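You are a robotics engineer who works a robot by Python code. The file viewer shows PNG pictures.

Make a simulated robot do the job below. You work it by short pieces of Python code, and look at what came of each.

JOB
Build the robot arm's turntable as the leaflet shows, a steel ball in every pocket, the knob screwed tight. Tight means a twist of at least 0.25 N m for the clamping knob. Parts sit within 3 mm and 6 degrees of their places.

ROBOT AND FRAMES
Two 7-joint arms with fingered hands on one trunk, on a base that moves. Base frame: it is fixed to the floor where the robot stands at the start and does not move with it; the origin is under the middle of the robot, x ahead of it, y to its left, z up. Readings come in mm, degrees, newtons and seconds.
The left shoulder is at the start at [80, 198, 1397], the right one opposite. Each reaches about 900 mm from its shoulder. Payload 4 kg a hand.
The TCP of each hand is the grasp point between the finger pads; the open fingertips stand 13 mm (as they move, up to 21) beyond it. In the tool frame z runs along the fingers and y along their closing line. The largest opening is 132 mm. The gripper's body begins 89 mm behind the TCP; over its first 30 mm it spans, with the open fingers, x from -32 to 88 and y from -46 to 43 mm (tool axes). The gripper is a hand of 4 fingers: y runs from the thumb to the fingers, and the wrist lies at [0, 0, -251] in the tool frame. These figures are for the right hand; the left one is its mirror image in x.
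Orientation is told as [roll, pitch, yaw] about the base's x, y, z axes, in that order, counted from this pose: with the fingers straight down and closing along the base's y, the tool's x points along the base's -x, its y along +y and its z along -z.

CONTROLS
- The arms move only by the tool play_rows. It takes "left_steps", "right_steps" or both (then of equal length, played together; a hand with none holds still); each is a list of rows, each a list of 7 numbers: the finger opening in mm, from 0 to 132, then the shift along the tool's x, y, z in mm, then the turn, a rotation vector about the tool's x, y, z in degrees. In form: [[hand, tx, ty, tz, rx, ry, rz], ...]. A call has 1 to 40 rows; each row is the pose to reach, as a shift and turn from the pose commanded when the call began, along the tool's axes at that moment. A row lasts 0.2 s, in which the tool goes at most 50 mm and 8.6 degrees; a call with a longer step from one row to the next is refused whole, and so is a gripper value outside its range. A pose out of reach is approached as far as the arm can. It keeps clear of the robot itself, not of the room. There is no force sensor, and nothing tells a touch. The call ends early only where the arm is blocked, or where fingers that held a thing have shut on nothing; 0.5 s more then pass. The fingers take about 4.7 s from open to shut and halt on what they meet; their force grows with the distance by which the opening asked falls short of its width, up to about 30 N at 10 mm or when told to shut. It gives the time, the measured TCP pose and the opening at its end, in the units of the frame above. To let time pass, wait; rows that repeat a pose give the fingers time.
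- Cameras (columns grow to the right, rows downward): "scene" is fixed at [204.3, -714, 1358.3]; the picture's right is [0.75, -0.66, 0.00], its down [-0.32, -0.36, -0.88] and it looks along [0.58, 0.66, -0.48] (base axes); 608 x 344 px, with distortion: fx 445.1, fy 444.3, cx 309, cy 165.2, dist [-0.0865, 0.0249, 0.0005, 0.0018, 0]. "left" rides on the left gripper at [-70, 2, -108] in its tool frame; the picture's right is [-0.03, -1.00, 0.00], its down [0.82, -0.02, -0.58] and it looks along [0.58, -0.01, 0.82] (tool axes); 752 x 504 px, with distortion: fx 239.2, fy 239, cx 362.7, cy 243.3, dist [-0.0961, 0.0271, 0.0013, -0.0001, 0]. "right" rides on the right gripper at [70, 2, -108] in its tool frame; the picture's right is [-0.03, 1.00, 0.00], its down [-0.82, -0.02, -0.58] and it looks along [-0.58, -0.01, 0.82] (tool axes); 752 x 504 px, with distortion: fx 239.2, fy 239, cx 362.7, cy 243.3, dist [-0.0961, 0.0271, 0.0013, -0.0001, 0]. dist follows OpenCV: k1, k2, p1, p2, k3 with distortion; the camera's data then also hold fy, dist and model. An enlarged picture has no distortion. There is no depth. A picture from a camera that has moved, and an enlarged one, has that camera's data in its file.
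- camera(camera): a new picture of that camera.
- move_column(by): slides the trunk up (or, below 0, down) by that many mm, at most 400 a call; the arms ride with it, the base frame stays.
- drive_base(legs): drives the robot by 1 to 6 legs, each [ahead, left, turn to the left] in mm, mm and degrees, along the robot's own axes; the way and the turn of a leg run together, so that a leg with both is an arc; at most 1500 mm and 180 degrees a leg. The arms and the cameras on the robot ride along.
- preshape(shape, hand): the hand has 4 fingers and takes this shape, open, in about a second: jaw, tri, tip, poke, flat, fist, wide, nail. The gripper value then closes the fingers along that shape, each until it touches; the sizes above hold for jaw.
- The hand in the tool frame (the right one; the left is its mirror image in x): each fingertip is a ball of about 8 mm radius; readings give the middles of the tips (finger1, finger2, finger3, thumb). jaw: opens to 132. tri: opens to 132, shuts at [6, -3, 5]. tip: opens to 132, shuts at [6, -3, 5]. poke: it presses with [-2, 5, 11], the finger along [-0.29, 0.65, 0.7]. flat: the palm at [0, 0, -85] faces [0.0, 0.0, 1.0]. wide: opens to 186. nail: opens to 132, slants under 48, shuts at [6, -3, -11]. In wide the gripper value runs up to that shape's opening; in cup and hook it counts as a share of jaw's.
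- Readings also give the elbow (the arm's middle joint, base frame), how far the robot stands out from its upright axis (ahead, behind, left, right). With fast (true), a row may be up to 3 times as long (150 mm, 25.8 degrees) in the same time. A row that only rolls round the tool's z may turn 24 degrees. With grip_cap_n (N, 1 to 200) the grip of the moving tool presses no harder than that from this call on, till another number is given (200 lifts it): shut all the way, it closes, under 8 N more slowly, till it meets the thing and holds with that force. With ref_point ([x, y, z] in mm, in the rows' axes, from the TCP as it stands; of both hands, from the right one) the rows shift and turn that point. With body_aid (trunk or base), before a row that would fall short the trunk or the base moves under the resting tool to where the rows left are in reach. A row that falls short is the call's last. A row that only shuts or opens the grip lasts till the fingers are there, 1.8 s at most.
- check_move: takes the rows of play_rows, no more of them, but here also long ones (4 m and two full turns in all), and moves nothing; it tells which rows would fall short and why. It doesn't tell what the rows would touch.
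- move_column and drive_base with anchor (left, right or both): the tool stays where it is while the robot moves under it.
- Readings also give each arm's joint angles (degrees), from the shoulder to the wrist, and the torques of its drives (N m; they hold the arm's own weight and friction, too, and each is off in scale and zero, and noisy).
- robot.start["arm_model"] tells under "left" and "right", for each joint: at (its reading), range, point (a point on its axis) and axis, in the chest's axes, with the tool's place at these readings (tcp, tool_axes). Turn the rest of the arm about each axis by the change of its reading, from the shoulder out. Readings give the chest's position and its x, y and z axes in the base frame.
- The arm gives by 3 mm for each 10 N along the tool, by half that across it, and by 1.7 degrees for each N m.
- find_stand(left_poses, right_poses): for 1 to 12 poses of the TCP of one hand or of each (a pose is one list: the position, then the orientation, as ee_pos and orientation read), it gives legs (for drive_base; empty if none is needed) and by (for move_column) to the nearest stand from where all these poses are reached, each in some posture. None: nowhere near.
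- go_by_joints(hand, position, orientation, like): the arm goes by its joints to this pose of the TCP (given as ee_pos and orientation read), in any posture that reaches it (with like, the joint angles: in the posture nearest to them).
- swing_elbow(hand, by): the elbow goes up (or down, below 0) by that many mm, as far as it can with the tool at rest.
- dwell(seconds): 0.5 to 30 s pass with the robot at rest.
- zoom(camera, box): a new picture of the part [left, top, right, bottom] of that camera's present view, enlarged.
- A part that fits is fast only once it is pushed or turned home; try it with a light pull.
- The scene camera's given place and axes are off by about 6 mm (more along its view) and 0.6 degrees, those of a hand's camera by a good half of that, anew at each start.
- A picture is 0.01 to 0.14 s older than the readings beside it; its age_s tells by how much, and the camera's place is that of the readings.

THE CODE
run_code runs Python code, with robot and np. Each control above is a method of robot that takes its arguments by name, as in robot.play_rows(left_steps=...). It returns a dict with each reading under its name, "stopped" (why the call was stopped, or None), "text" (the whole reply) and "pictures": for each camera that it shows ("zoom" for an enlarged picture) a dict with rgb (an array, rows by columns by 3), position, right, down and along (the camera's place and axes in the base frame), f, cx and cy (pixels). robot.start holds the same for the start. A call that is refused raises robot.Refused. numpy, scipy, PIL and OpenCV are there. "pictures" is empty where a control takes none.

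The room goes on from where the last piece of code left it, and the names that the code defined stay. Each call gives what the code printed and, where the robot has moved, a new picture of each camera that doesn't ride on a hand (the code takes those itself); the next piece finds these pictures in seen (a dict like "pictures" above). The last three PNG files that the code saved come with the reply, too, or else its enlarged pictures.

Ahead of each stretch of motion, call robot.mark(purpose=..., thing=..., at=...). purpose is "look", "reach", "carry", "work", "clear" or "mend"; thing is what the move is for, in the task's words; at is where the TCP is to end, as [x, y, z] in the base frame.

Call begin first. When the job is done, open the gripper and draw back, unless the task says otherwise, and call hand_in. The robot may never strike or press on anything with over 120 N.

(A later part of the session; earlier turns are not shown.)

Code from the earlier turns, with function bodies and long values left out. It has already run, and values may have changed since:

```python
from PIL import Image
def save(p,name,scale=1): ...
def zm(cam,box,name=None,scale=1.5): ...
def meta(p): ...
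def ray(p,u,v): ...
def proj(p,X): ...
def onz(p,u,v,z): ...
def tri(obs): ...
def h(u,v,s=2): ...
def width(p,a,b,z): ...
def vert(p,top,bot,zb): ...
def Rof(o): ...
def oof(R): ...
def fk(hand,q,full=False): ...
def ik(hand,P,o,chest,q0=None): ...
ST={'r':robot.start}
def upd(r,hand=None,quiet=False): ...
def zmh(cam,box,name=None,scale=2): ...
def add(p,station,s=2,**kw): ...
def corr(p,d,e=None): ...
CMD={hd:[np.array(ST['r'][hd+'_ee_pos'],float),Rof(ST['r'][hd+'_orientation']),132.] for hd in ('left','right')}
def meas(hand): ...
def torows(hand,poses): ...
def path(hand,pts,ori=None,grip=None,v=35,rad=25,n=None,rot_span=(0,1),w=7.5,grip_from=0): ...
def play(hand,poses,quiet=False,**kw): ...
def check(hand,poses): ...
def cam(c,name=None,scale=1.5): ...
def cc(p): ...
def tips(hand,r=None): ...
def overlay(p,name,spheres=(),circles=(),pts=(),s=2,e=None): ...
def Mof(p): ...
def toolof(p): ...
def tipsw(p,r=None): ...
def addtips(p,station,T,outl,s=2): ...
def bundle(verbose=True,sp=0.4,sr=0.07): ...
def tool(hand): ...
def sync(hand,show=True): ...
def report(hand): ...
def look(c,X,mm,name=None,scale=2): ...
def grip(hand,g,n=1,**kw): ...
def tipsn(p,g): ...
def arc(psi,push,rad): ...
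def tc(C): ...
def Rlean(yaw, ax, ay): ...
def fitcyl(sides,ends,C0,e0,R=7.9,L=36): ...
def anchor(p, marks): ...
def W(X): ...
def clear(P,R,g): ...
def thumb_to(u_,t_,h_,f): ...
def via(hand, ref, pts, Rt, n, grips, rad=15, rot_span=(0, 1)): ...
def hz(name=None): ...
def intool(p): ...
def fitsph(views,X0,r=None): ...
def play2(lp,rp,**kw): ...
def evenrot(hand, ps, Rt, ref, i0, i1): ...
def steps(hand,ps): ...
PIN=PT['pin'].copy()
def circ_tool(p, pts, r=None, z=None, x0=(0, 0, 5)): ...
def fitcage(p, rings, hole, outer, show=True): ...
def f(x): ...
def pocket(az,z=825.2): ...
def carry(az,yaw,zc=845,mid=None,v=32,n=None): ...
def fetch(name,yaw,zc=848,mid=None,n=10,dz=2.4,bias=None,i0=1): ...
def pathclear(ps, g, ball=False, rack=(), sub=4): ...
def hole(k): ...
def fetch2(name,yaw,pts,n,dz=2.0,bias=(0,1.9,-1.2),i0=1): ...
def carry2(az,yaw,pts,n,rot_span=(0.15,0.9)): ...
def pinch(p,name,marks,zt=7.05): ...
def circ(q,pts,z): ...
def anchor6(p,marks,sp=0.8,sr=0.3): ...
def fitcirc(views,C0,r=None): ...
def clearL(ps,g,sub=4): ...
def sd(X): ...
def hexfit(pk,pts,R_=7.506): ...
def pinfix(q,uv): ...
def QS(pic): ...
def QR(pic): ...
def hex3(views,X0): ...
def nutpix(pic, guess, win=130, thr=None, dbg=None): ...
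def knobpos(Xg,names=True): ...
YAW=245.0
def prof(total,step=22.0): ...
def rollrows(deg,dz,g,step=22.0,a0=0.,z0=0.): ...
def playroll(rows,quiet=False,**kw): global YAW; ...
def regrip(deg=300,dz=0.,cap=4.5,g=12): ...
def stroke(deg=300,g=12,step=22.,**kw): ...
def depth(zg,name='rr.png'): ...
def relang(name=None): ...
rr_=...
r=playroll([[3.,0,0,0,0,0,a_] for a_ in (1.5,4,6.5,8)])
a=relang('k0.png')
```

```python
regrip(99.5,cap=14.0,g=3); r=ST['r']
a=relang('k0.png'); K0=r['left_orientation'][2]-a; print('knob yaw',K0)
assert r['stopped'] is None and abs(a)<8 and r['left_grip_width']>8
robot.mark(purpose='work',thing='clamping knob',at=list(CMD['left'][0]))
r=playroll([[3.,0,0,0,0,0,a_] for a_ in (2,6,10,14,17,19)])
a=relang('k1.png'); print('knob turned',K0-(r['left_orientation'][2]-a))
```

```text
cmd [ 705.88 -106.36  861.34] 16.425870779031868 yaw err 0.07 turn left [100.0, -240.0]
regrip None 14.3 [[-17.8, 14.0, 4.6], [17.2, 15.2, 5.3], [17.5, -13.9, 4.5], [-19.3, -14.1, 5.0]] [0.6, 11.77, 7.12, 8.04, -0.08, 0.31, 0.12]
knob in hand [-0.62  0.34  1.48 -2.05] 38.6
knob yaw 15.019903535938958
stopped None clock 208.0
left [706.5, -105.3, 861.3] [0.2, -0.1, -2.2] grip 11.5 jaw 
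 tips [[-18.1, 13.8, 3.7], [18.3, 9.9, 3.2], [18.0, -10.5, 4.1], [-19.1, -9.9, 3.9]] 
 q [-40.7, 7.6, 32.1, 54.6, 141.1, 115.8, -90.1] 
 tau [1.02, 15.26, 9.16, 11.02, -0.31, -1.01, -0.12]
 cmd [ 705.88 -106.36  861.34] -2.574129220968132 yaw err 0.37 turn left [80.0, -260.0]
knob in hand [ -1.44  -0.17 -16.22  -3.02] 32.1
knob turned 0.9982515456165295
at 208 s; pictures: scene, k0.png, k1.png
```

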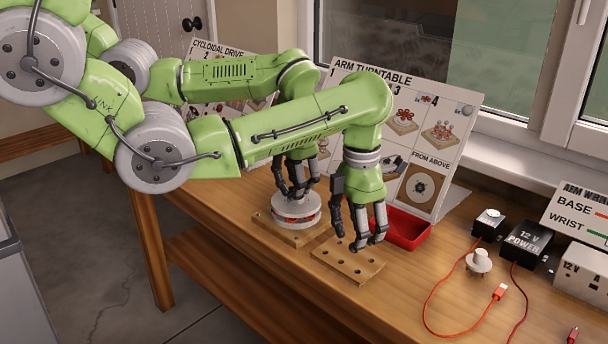

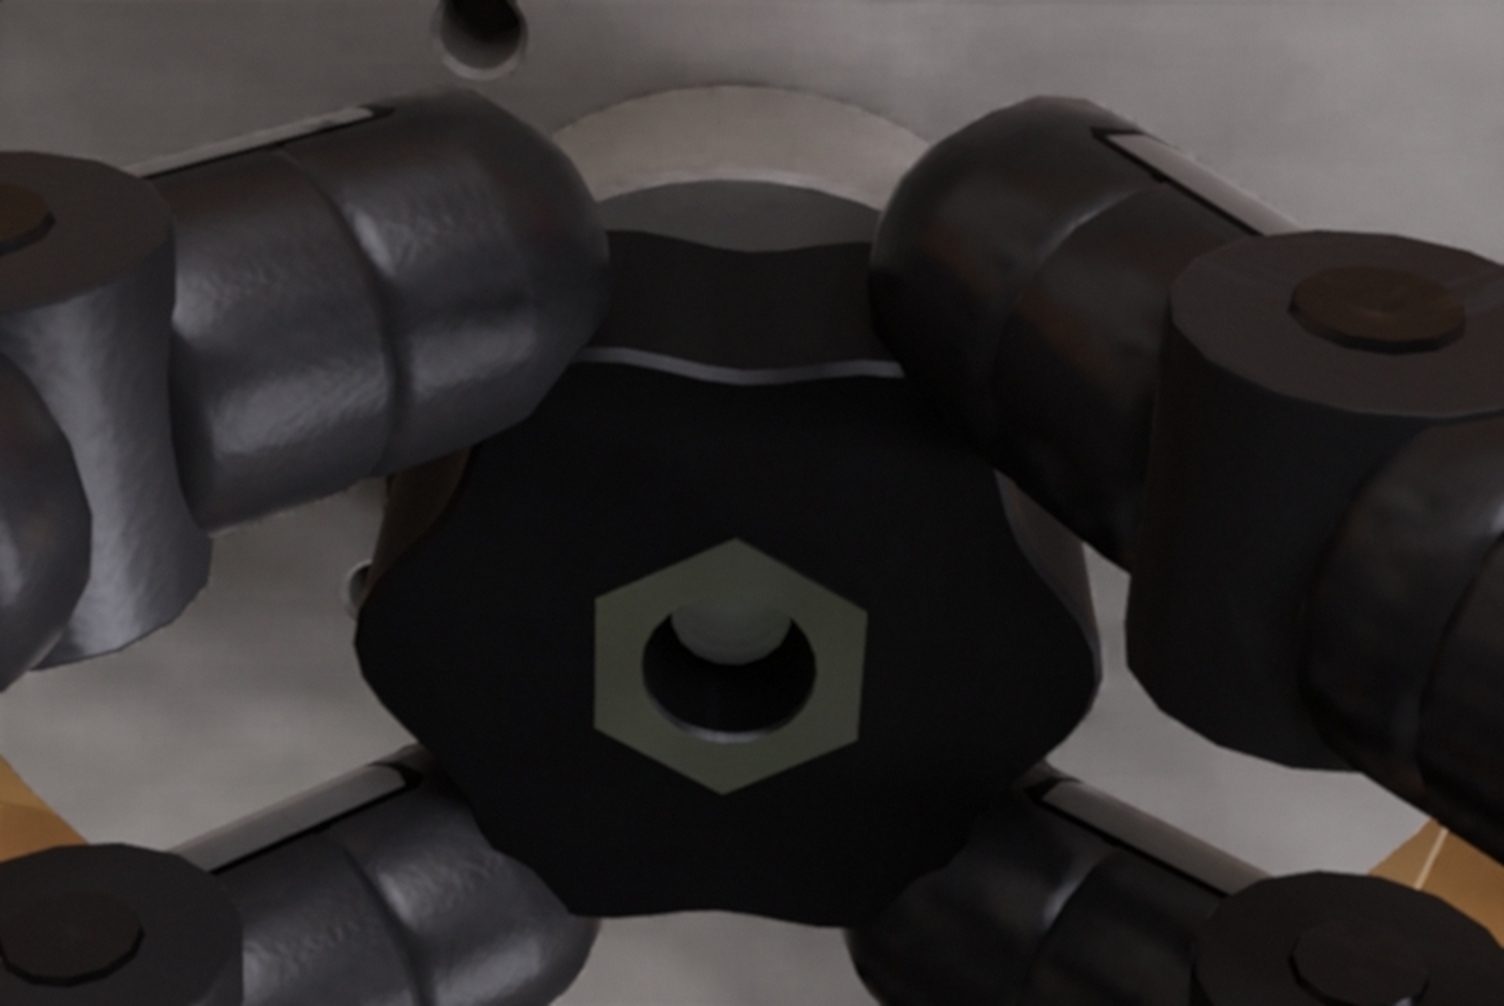

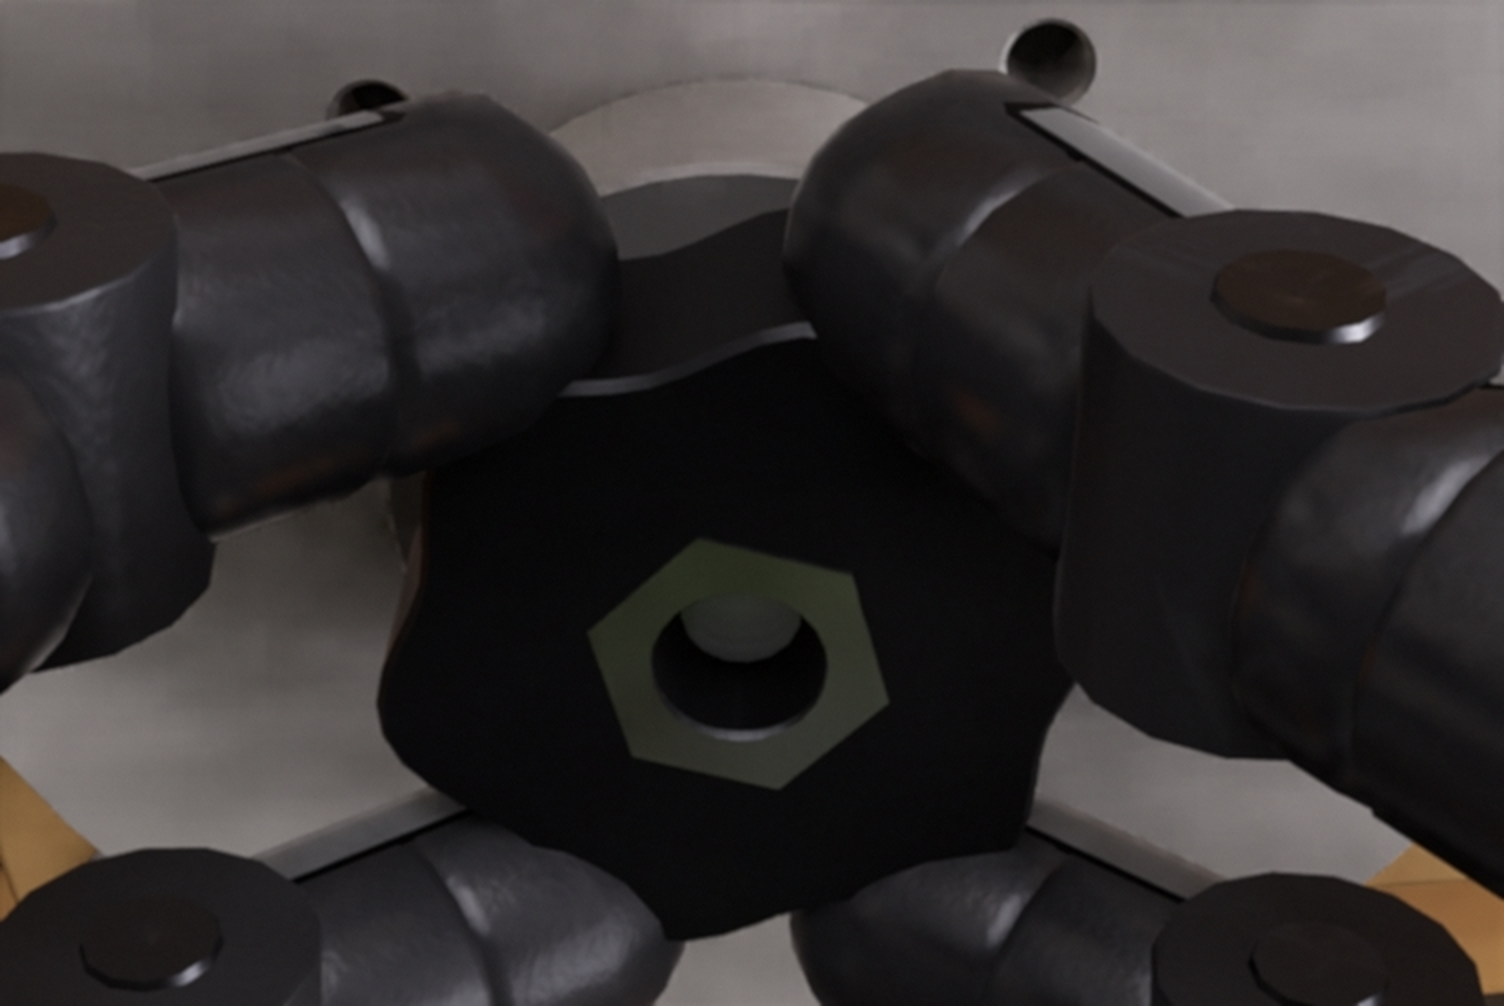

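```python
LOG=[]
def twist(rows,name,g=3.,**kw):
    r=playroll([[g,0,0,0,0,0,a_] for a_ in rows],**kw); a=relang(name); t=(K0-(r['left_orientation'][2]-a)+15)%60-15
    LOG.append((round(YAW,1),round(a,1),round(t,1),r['left_joint torques'][6])); print('knob turned',t); return t,r
t,r=twist((2,7,12,17,21,24),'k0.png')
if r['left_joint torques'][6]>-0.36 and r['stopped'] is None:
    t,r=twist((2,5,7.5,9),'k1.png')
print(LOG)
```

```text
stopped None clock 209.6
left [705.2, -103.4, 861.0] [0.2, 0.5, -25.9] grip 9.6 jaw 
 tips [[-17.4, 11.9, 4.3], [17.1, 6.6, 3.3], [17.9, -8.6, 3.5], [-21.4, -7.5, 3.1]] 
 q [-40.5, 6.9, 34.3, 52.4, 141.6, 115.3, -113.5] 
 tau [0.2, 17.3, 9.97, 11.41, 0.09, -1.1, -0.35]
 cmd [ 705.88 -106.36  861.34] -26.574129220968132 yaw err 0.67 turn left [60.0, -290.0]
knob in hand [ -2.46  -0.78 -29.4   -3.48] 30.2
knob turned 11.520588024035007
stopped None clock 210.7
left [705.1, -102.9, 860.6] [0.2, 0.5, -34.7] grip 8.6 jaw 
 tips [[-17.8, 13.1, 4.1], [18.0, 5.1, 1.8], [17.9, -8.6, 3.5], [-22.9, -5.4, 2.0]] 
 q [-40.5, 6.6, 35.1, 51.6, 141.7, 114.9, -122.2] 
 tau [-0.03, 17.23, 10.45, 12.12, 0.01, -1.54, -0.34]
 cmd [ 705.88 -106.36  861.34] -35.57412922096813 yaw err 0.87 turn left [50.0, -300.0]
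knob in hand [-2.78 -0.89 25.29 -3.76] 27.2
knob turned 15.010424031447116
[(-26.6, np.float64(-29.4), np.float64(11.5), -0.35), (-35.6, np.float64(25.3), np.float64(15.0), -0.34)]
at 211 s; pictures: scene, k0.png, k1.png
```

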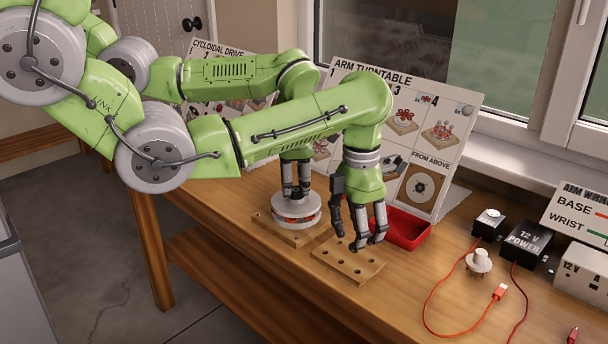

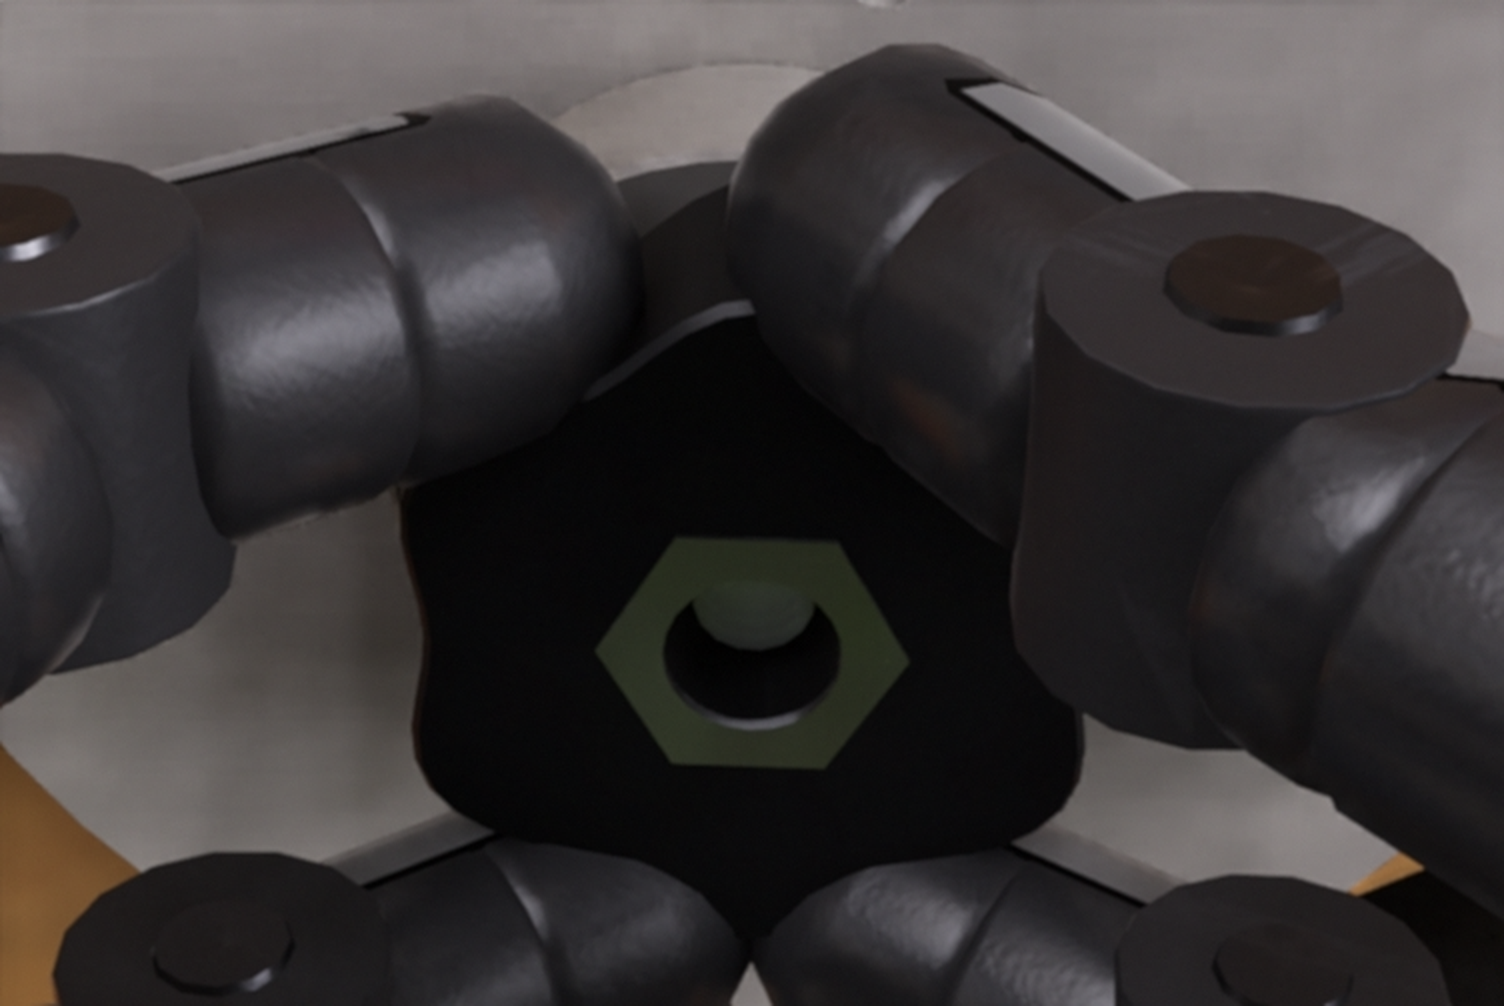

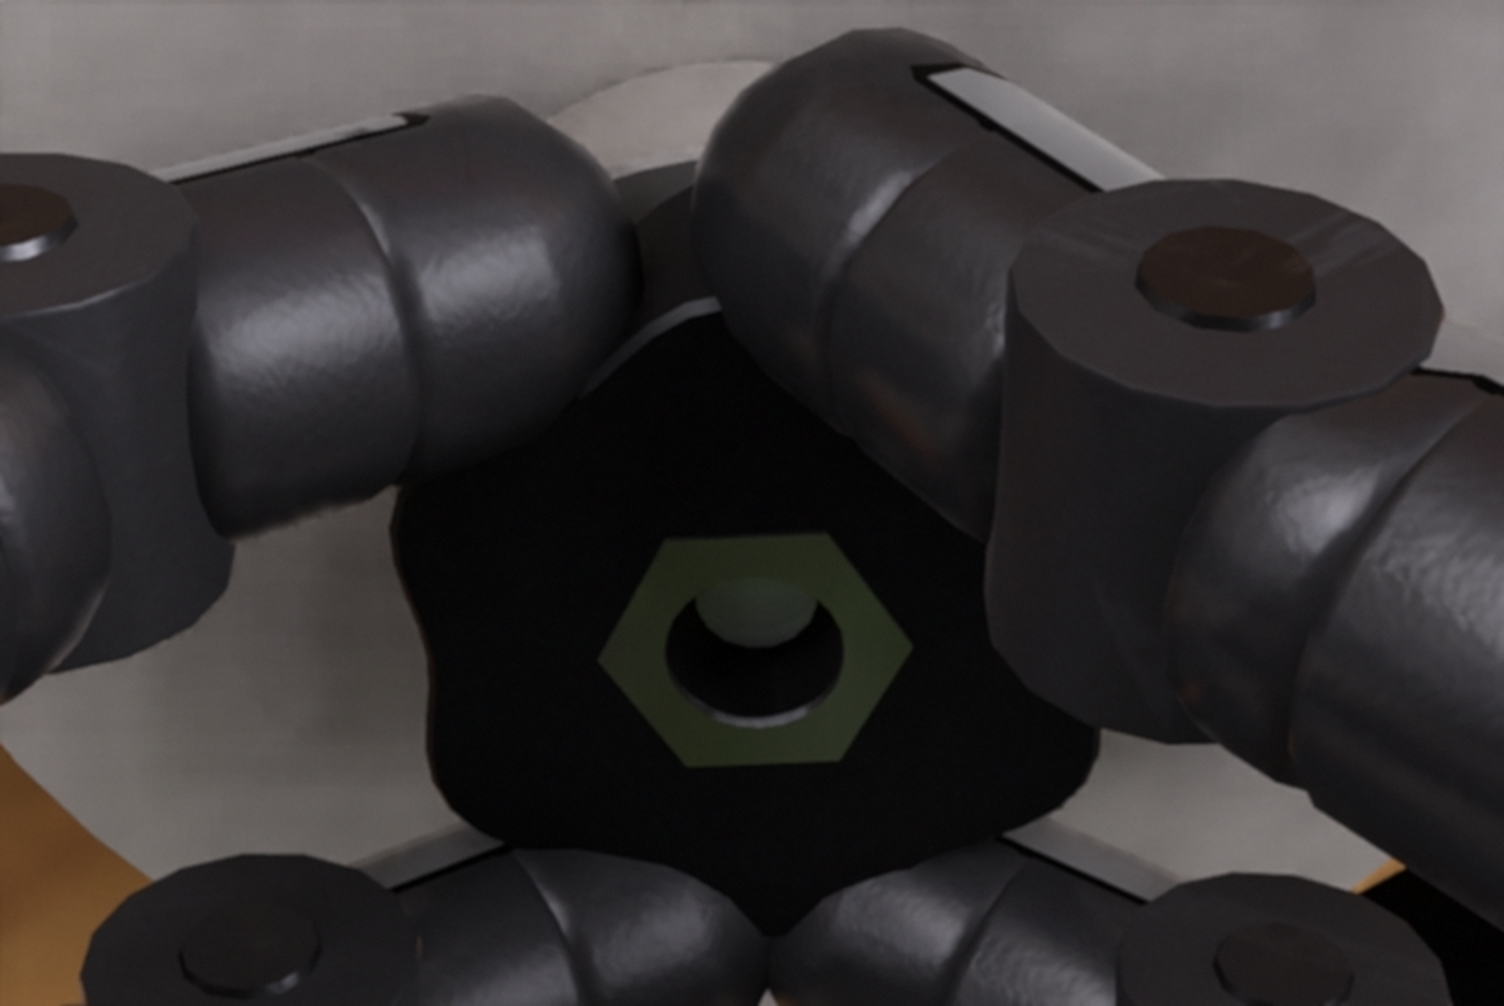

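```python
P,R,g=CMD['left']; G=np.array([680,60,945.])
ps=[(P,R,34)]+[(p_,R_,40) for p_,R_,_ in path('left',[np.r_[P[:2],925],G],n=11,rad=28)]
print(steps('left',ps)); check('left',ps)
robot.mark(purpose='clear',thing='clamping knob',at=list(G))
r=play('left',ps[:1]); a=relang('k0.png'); print('knob turned',(K0-(r['left_orientation'][2]-a)+15)%60-15)
assert r['left_grip_width']>29 and r['stopped'] is None
r=play('left',ps[1:])
zs=look('scene',PIN-[0,0,25],190,'s.png'); zr=look('right',PIN-[0,0,15],220,'rr.png')
```

```text
(np.float64(30.468180987600707), np.float64(0.0))
every row is in reach
left fingertips at the last pose, as now bent (base frame): [[702.0, 61.0, 942.0], [668.0, 75.0, 944.0], [660.0, 64.0, 943.0], [696.0, 43.0, 944.0]]
stopped None clock 212.0
left [707.2, -105.6, 863.0] [0.2, 0.0, -35.5] grip 35.9 jaw 
 tips [[-18.3, 25.1, 5.0], [18.2, 26.8, 4.7], [18.2, -24.7, 5.6], [-17.9, -24.3, 4.4]] 
 q [-40.6, 6.5, 35.4, 51.9, 141.8, 114.8, -122.7] 
 tau [0.71, 13.17, 7.24, 7.93, -0.07, -0.03, 0.13]
 cmd [ 705.88 -106.36  861.34] [  0.     0.   -35.57] err [1.32 0.76 1.66]
knob in hand [-0.68  0.23 23.22 -1.72] 27.4
knob turned 13.743886605982595
stopped None clock 215.3
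left [680.5, 60.9, 947.0] [0.1, 0.1, -35.5] grip 41.0 jaw 
 tips [[-18.4, 28.4, 4.6], [17.8, 28.4, 5.6], [17.8, -27.0, 4.9], [-17.7, -28.3, 4.1]] 
 q [-22.7, -26.8, 63.4, 72.0, 126.5, 139.1, -156.0] 
 tau [0.97, 6.98, 6.99, 8.42, 0.02, -0.09, 0.1]
 cmd [680.  60. 945.] [  0.     0.   -35.57] err [0.5 0.9 2. ]
at 215 s; pictures: scene, k0.png, s.png, rr.png
```

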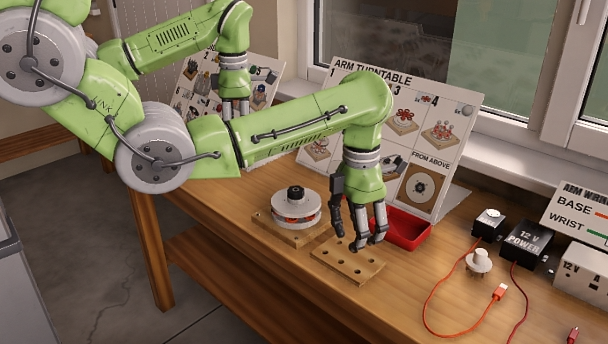

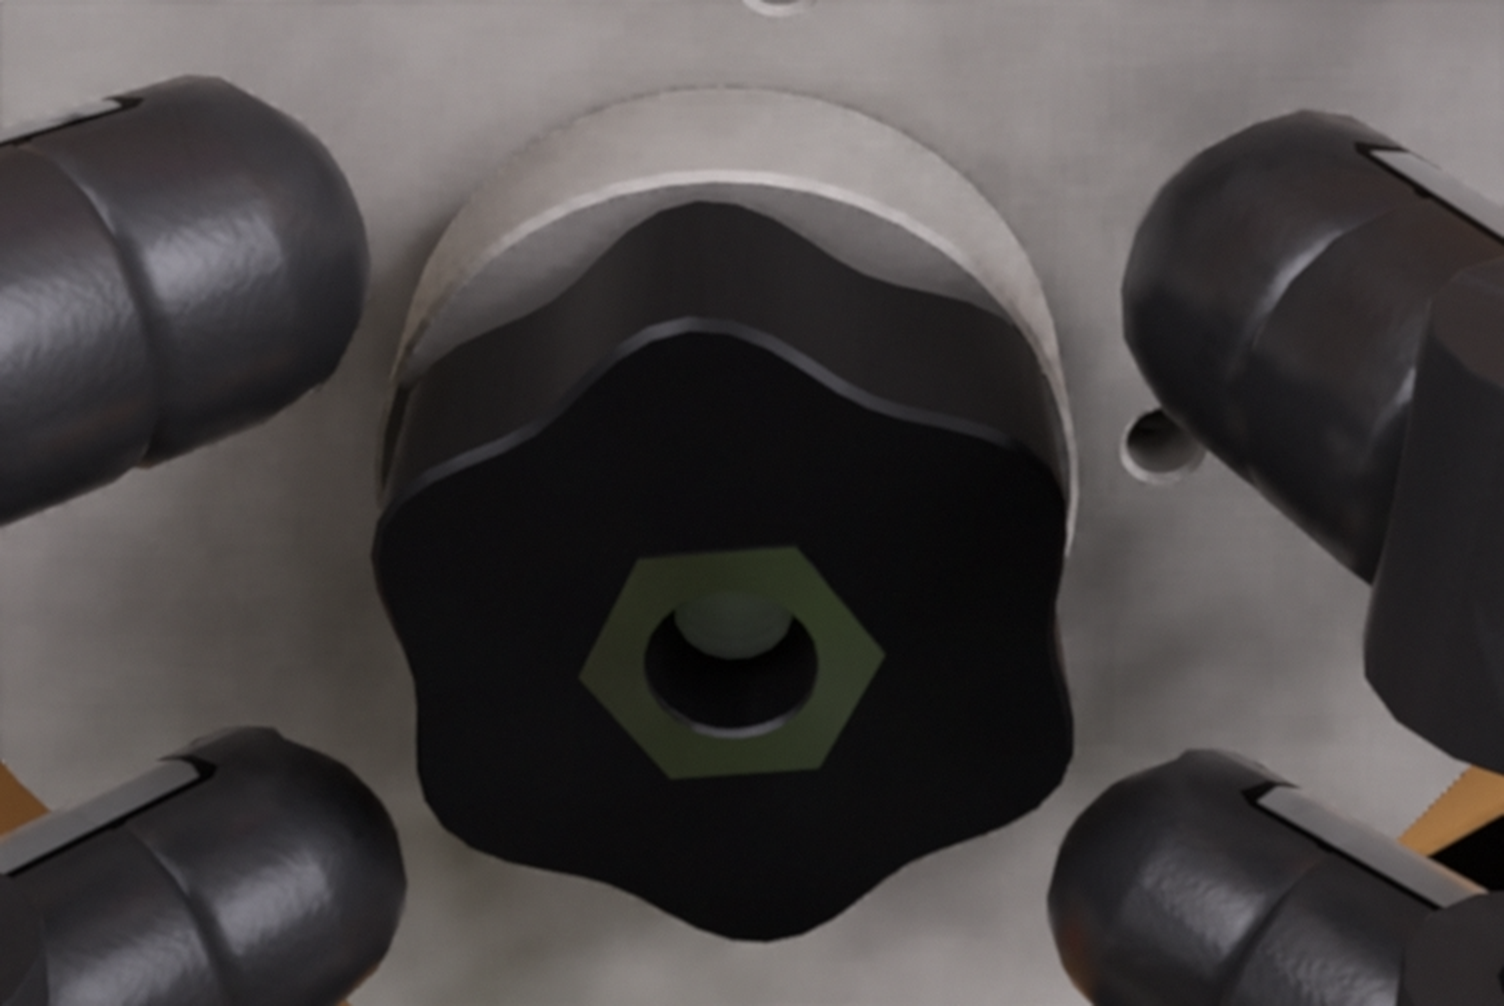

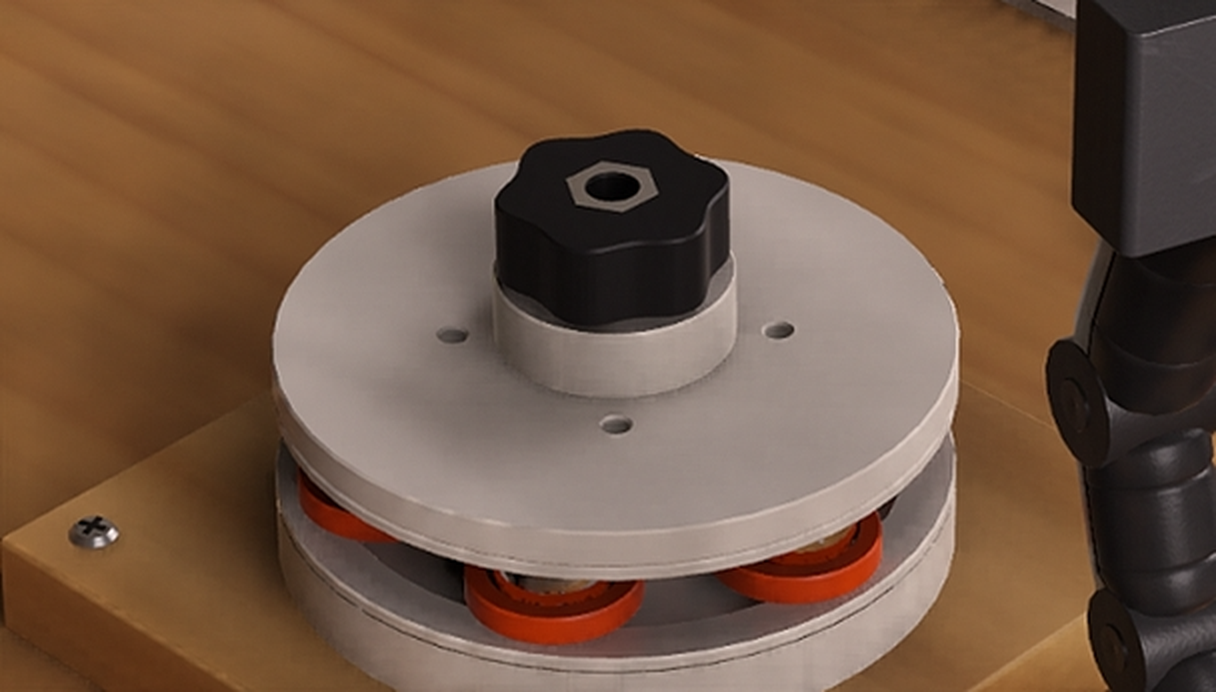

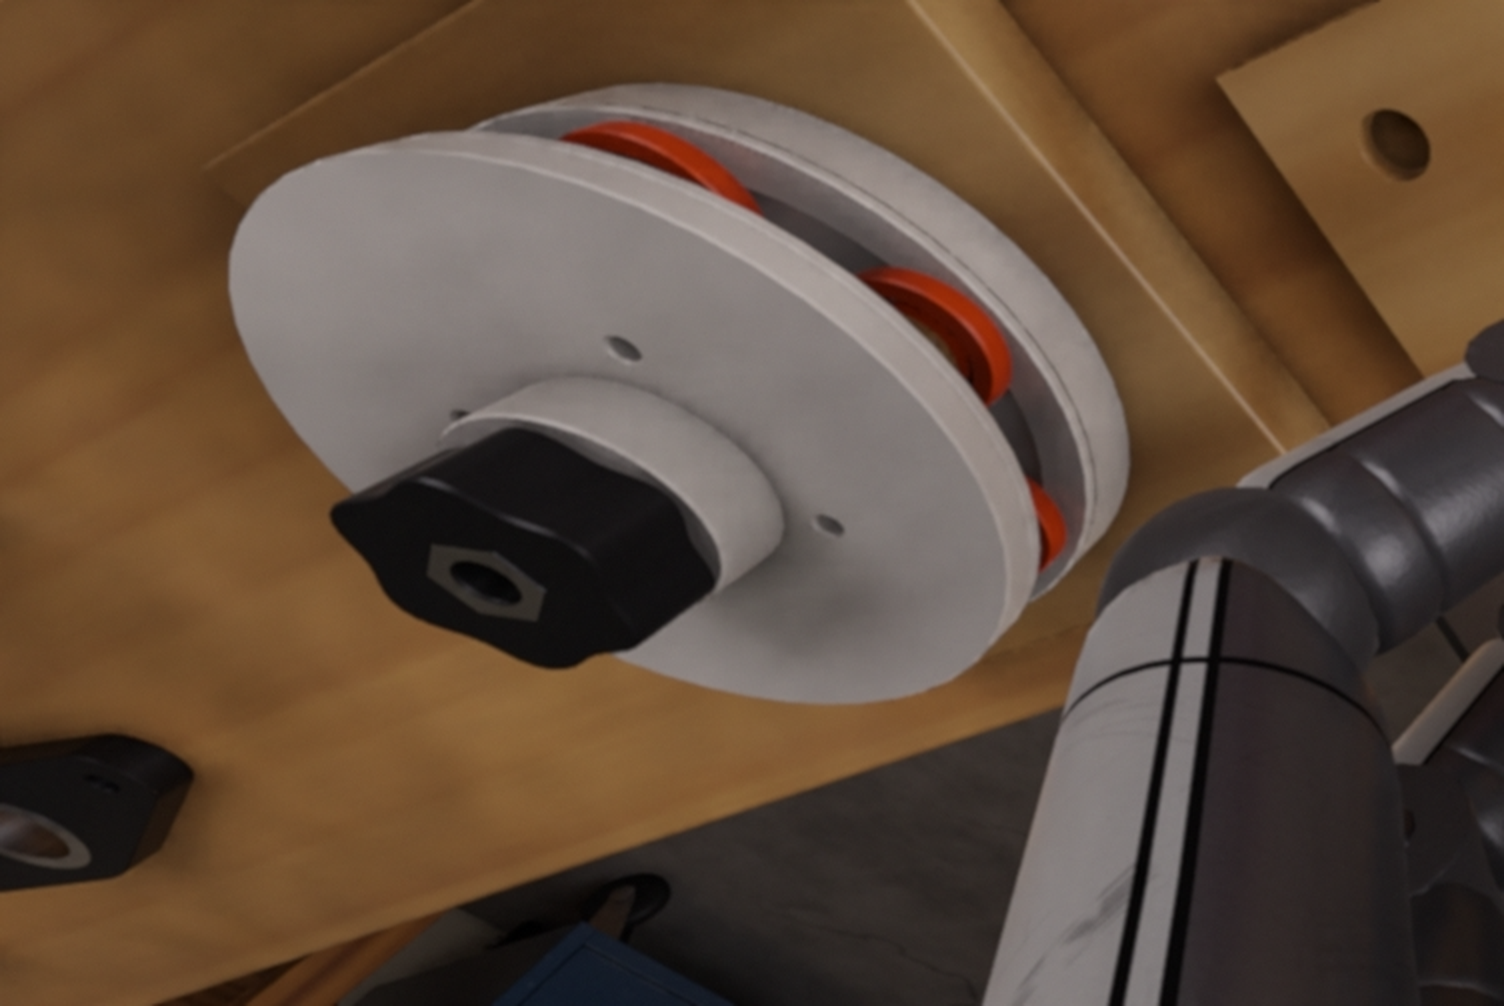

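```python
X,res=tri([(QS(zs),*h(612,187)),(QR(zr),*h(486,582))]); print('knob top',X-PIN,res)
Hh=[tri([(QS(zs),*h(*a_)),(QR(zr),*h(*b_))])[0] for a_,b_ in (((615,425),(828,524)),((777,330),(624,349)))]; d=Hh[1]-Hh[0]; print('plate holes',Hh,'angle',np.degrees(np.arctan2(d[1],d[0])))
now=cam('scene'); st=robot.start['pictures']['scene']
Image.fromarray(np.vstack([st['rgb'],now['rgb']])).resize((1216,1376),Image.LANCZOS).save('cmp.png')
zmh('scene',[385,160,475,211],'leaf.png'); zl=look('left',PIN-[0,0,25],220,'l.png')
```

```text
knob top [-0.21 -0.51  5.06] [0.31, 0.31]
plate holes [array([ 689.1 , -125.31,  835.84]), array([ 724.82, -122.33,  835.95])] angle 4.771614254811116
at 215 s; pictures: cmp.png, leaf.png, l.png
```

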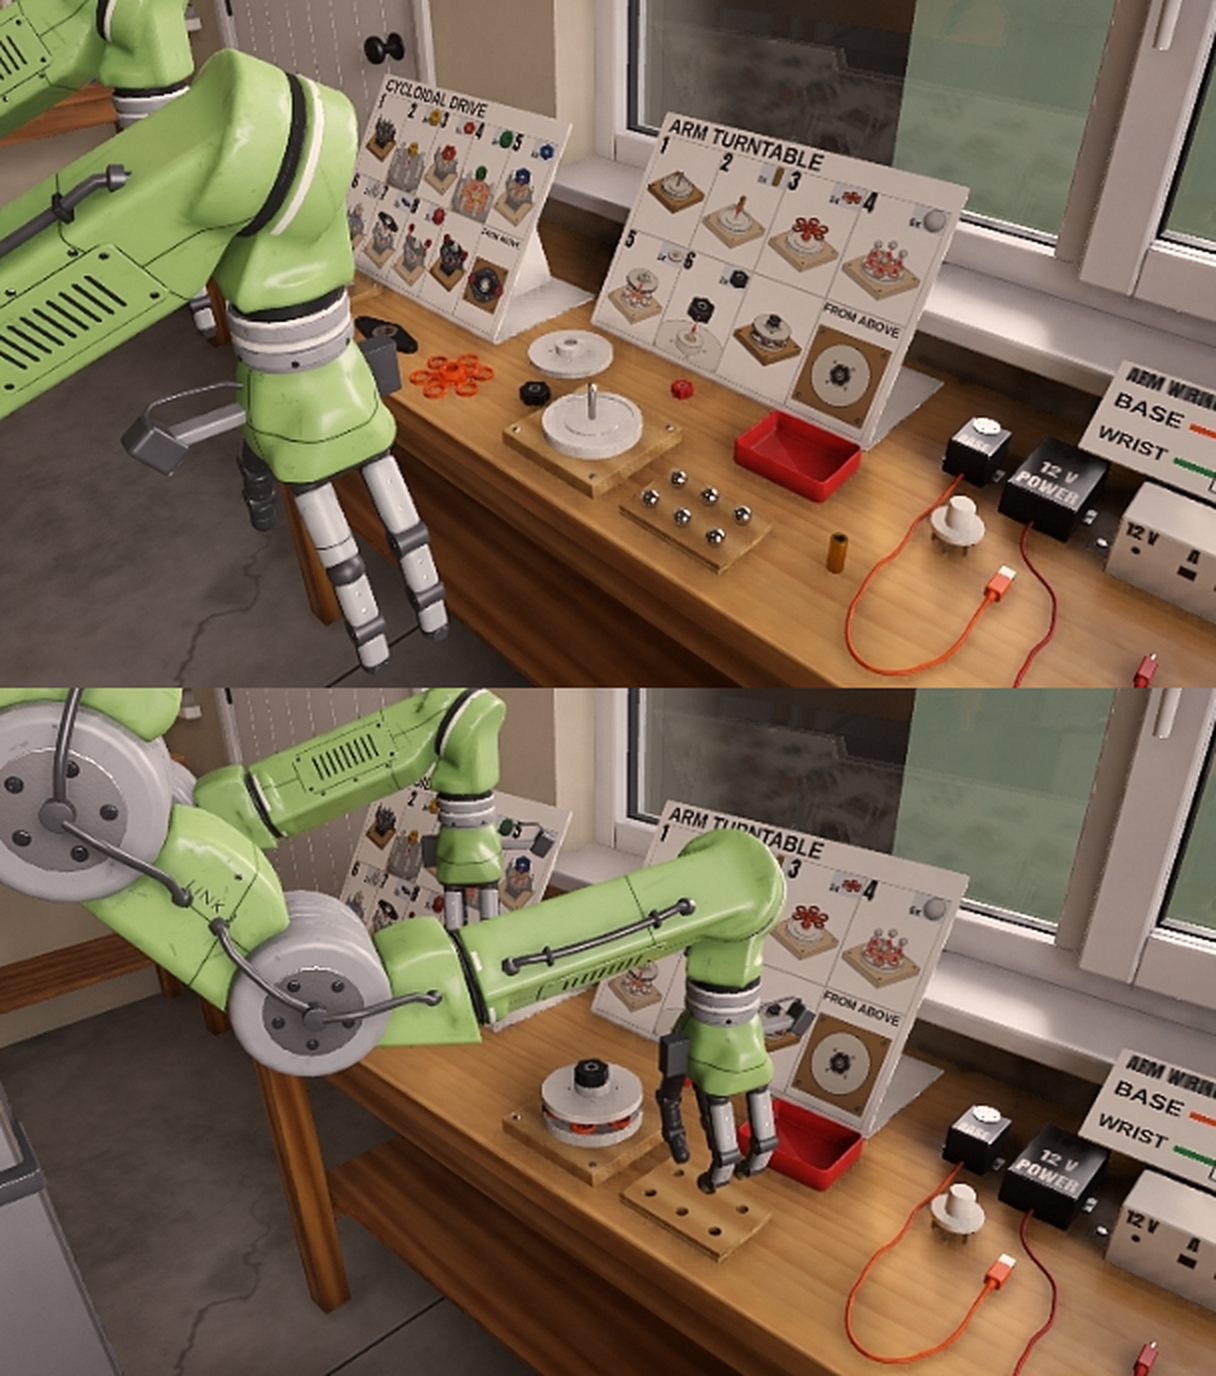

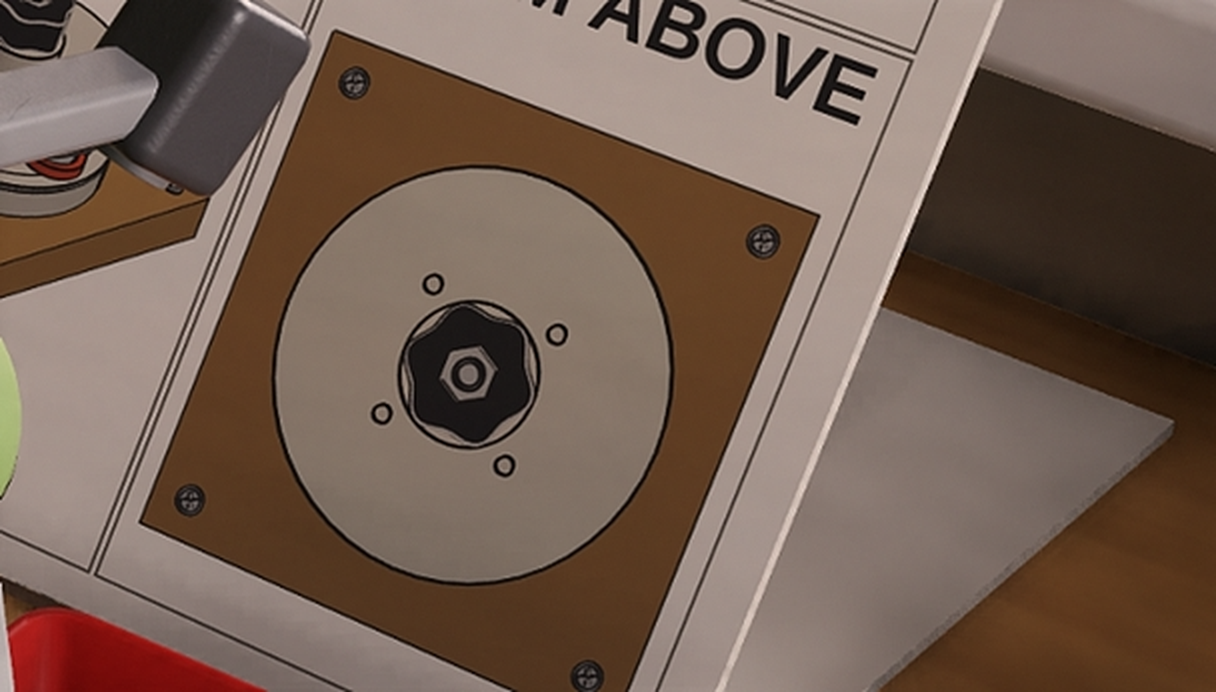

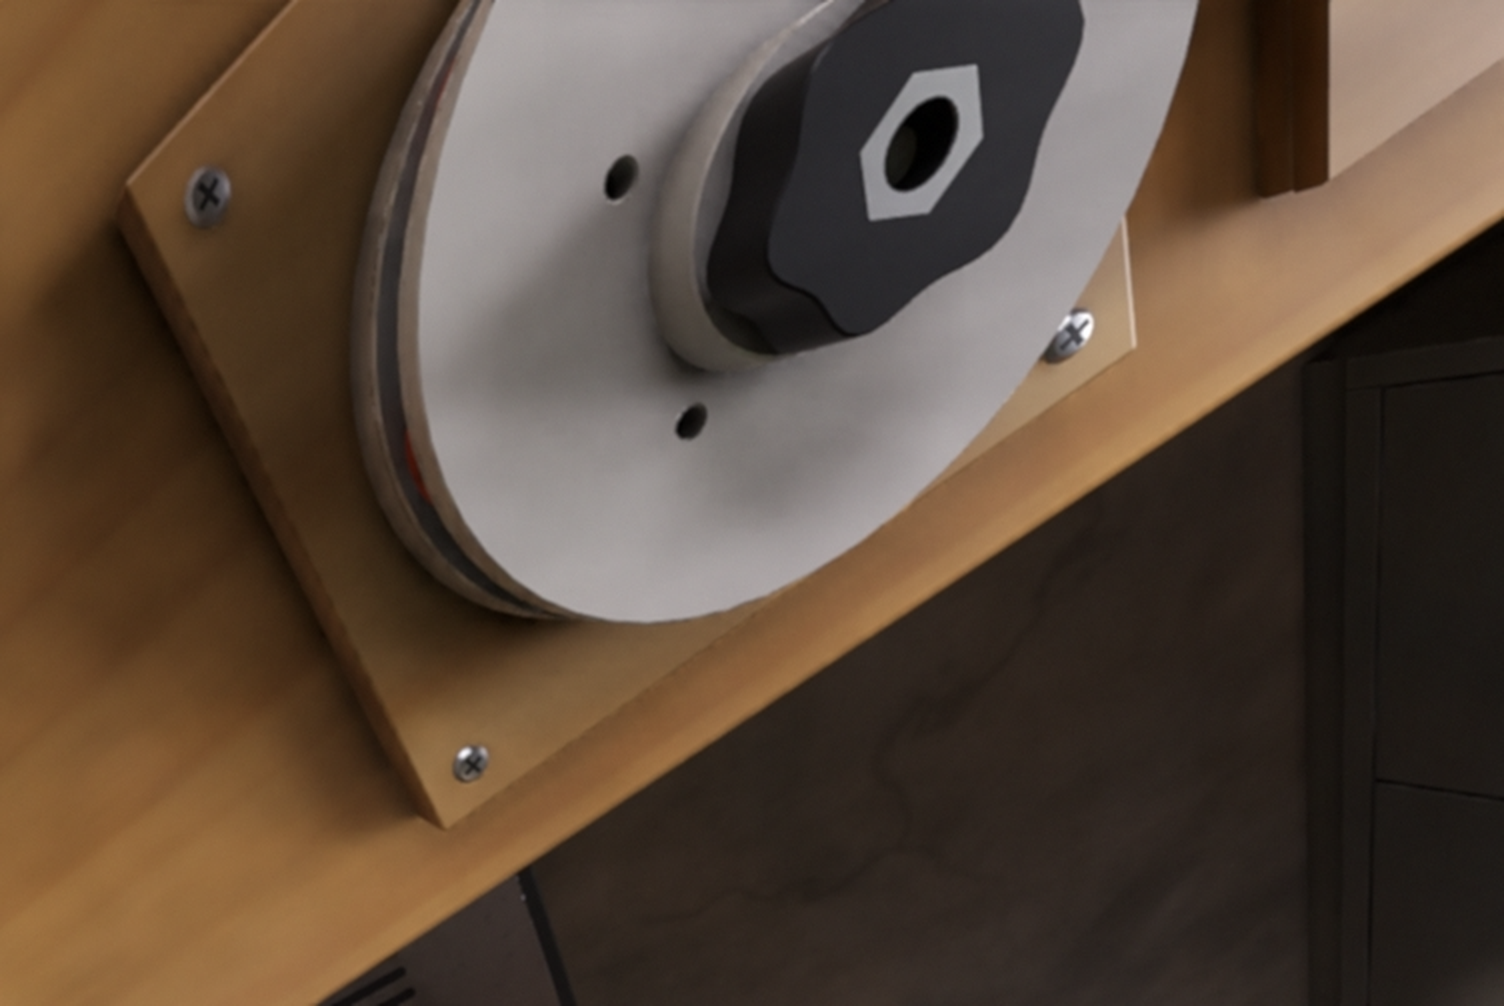

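Request:
hand_in()

```text
Handed in.
```

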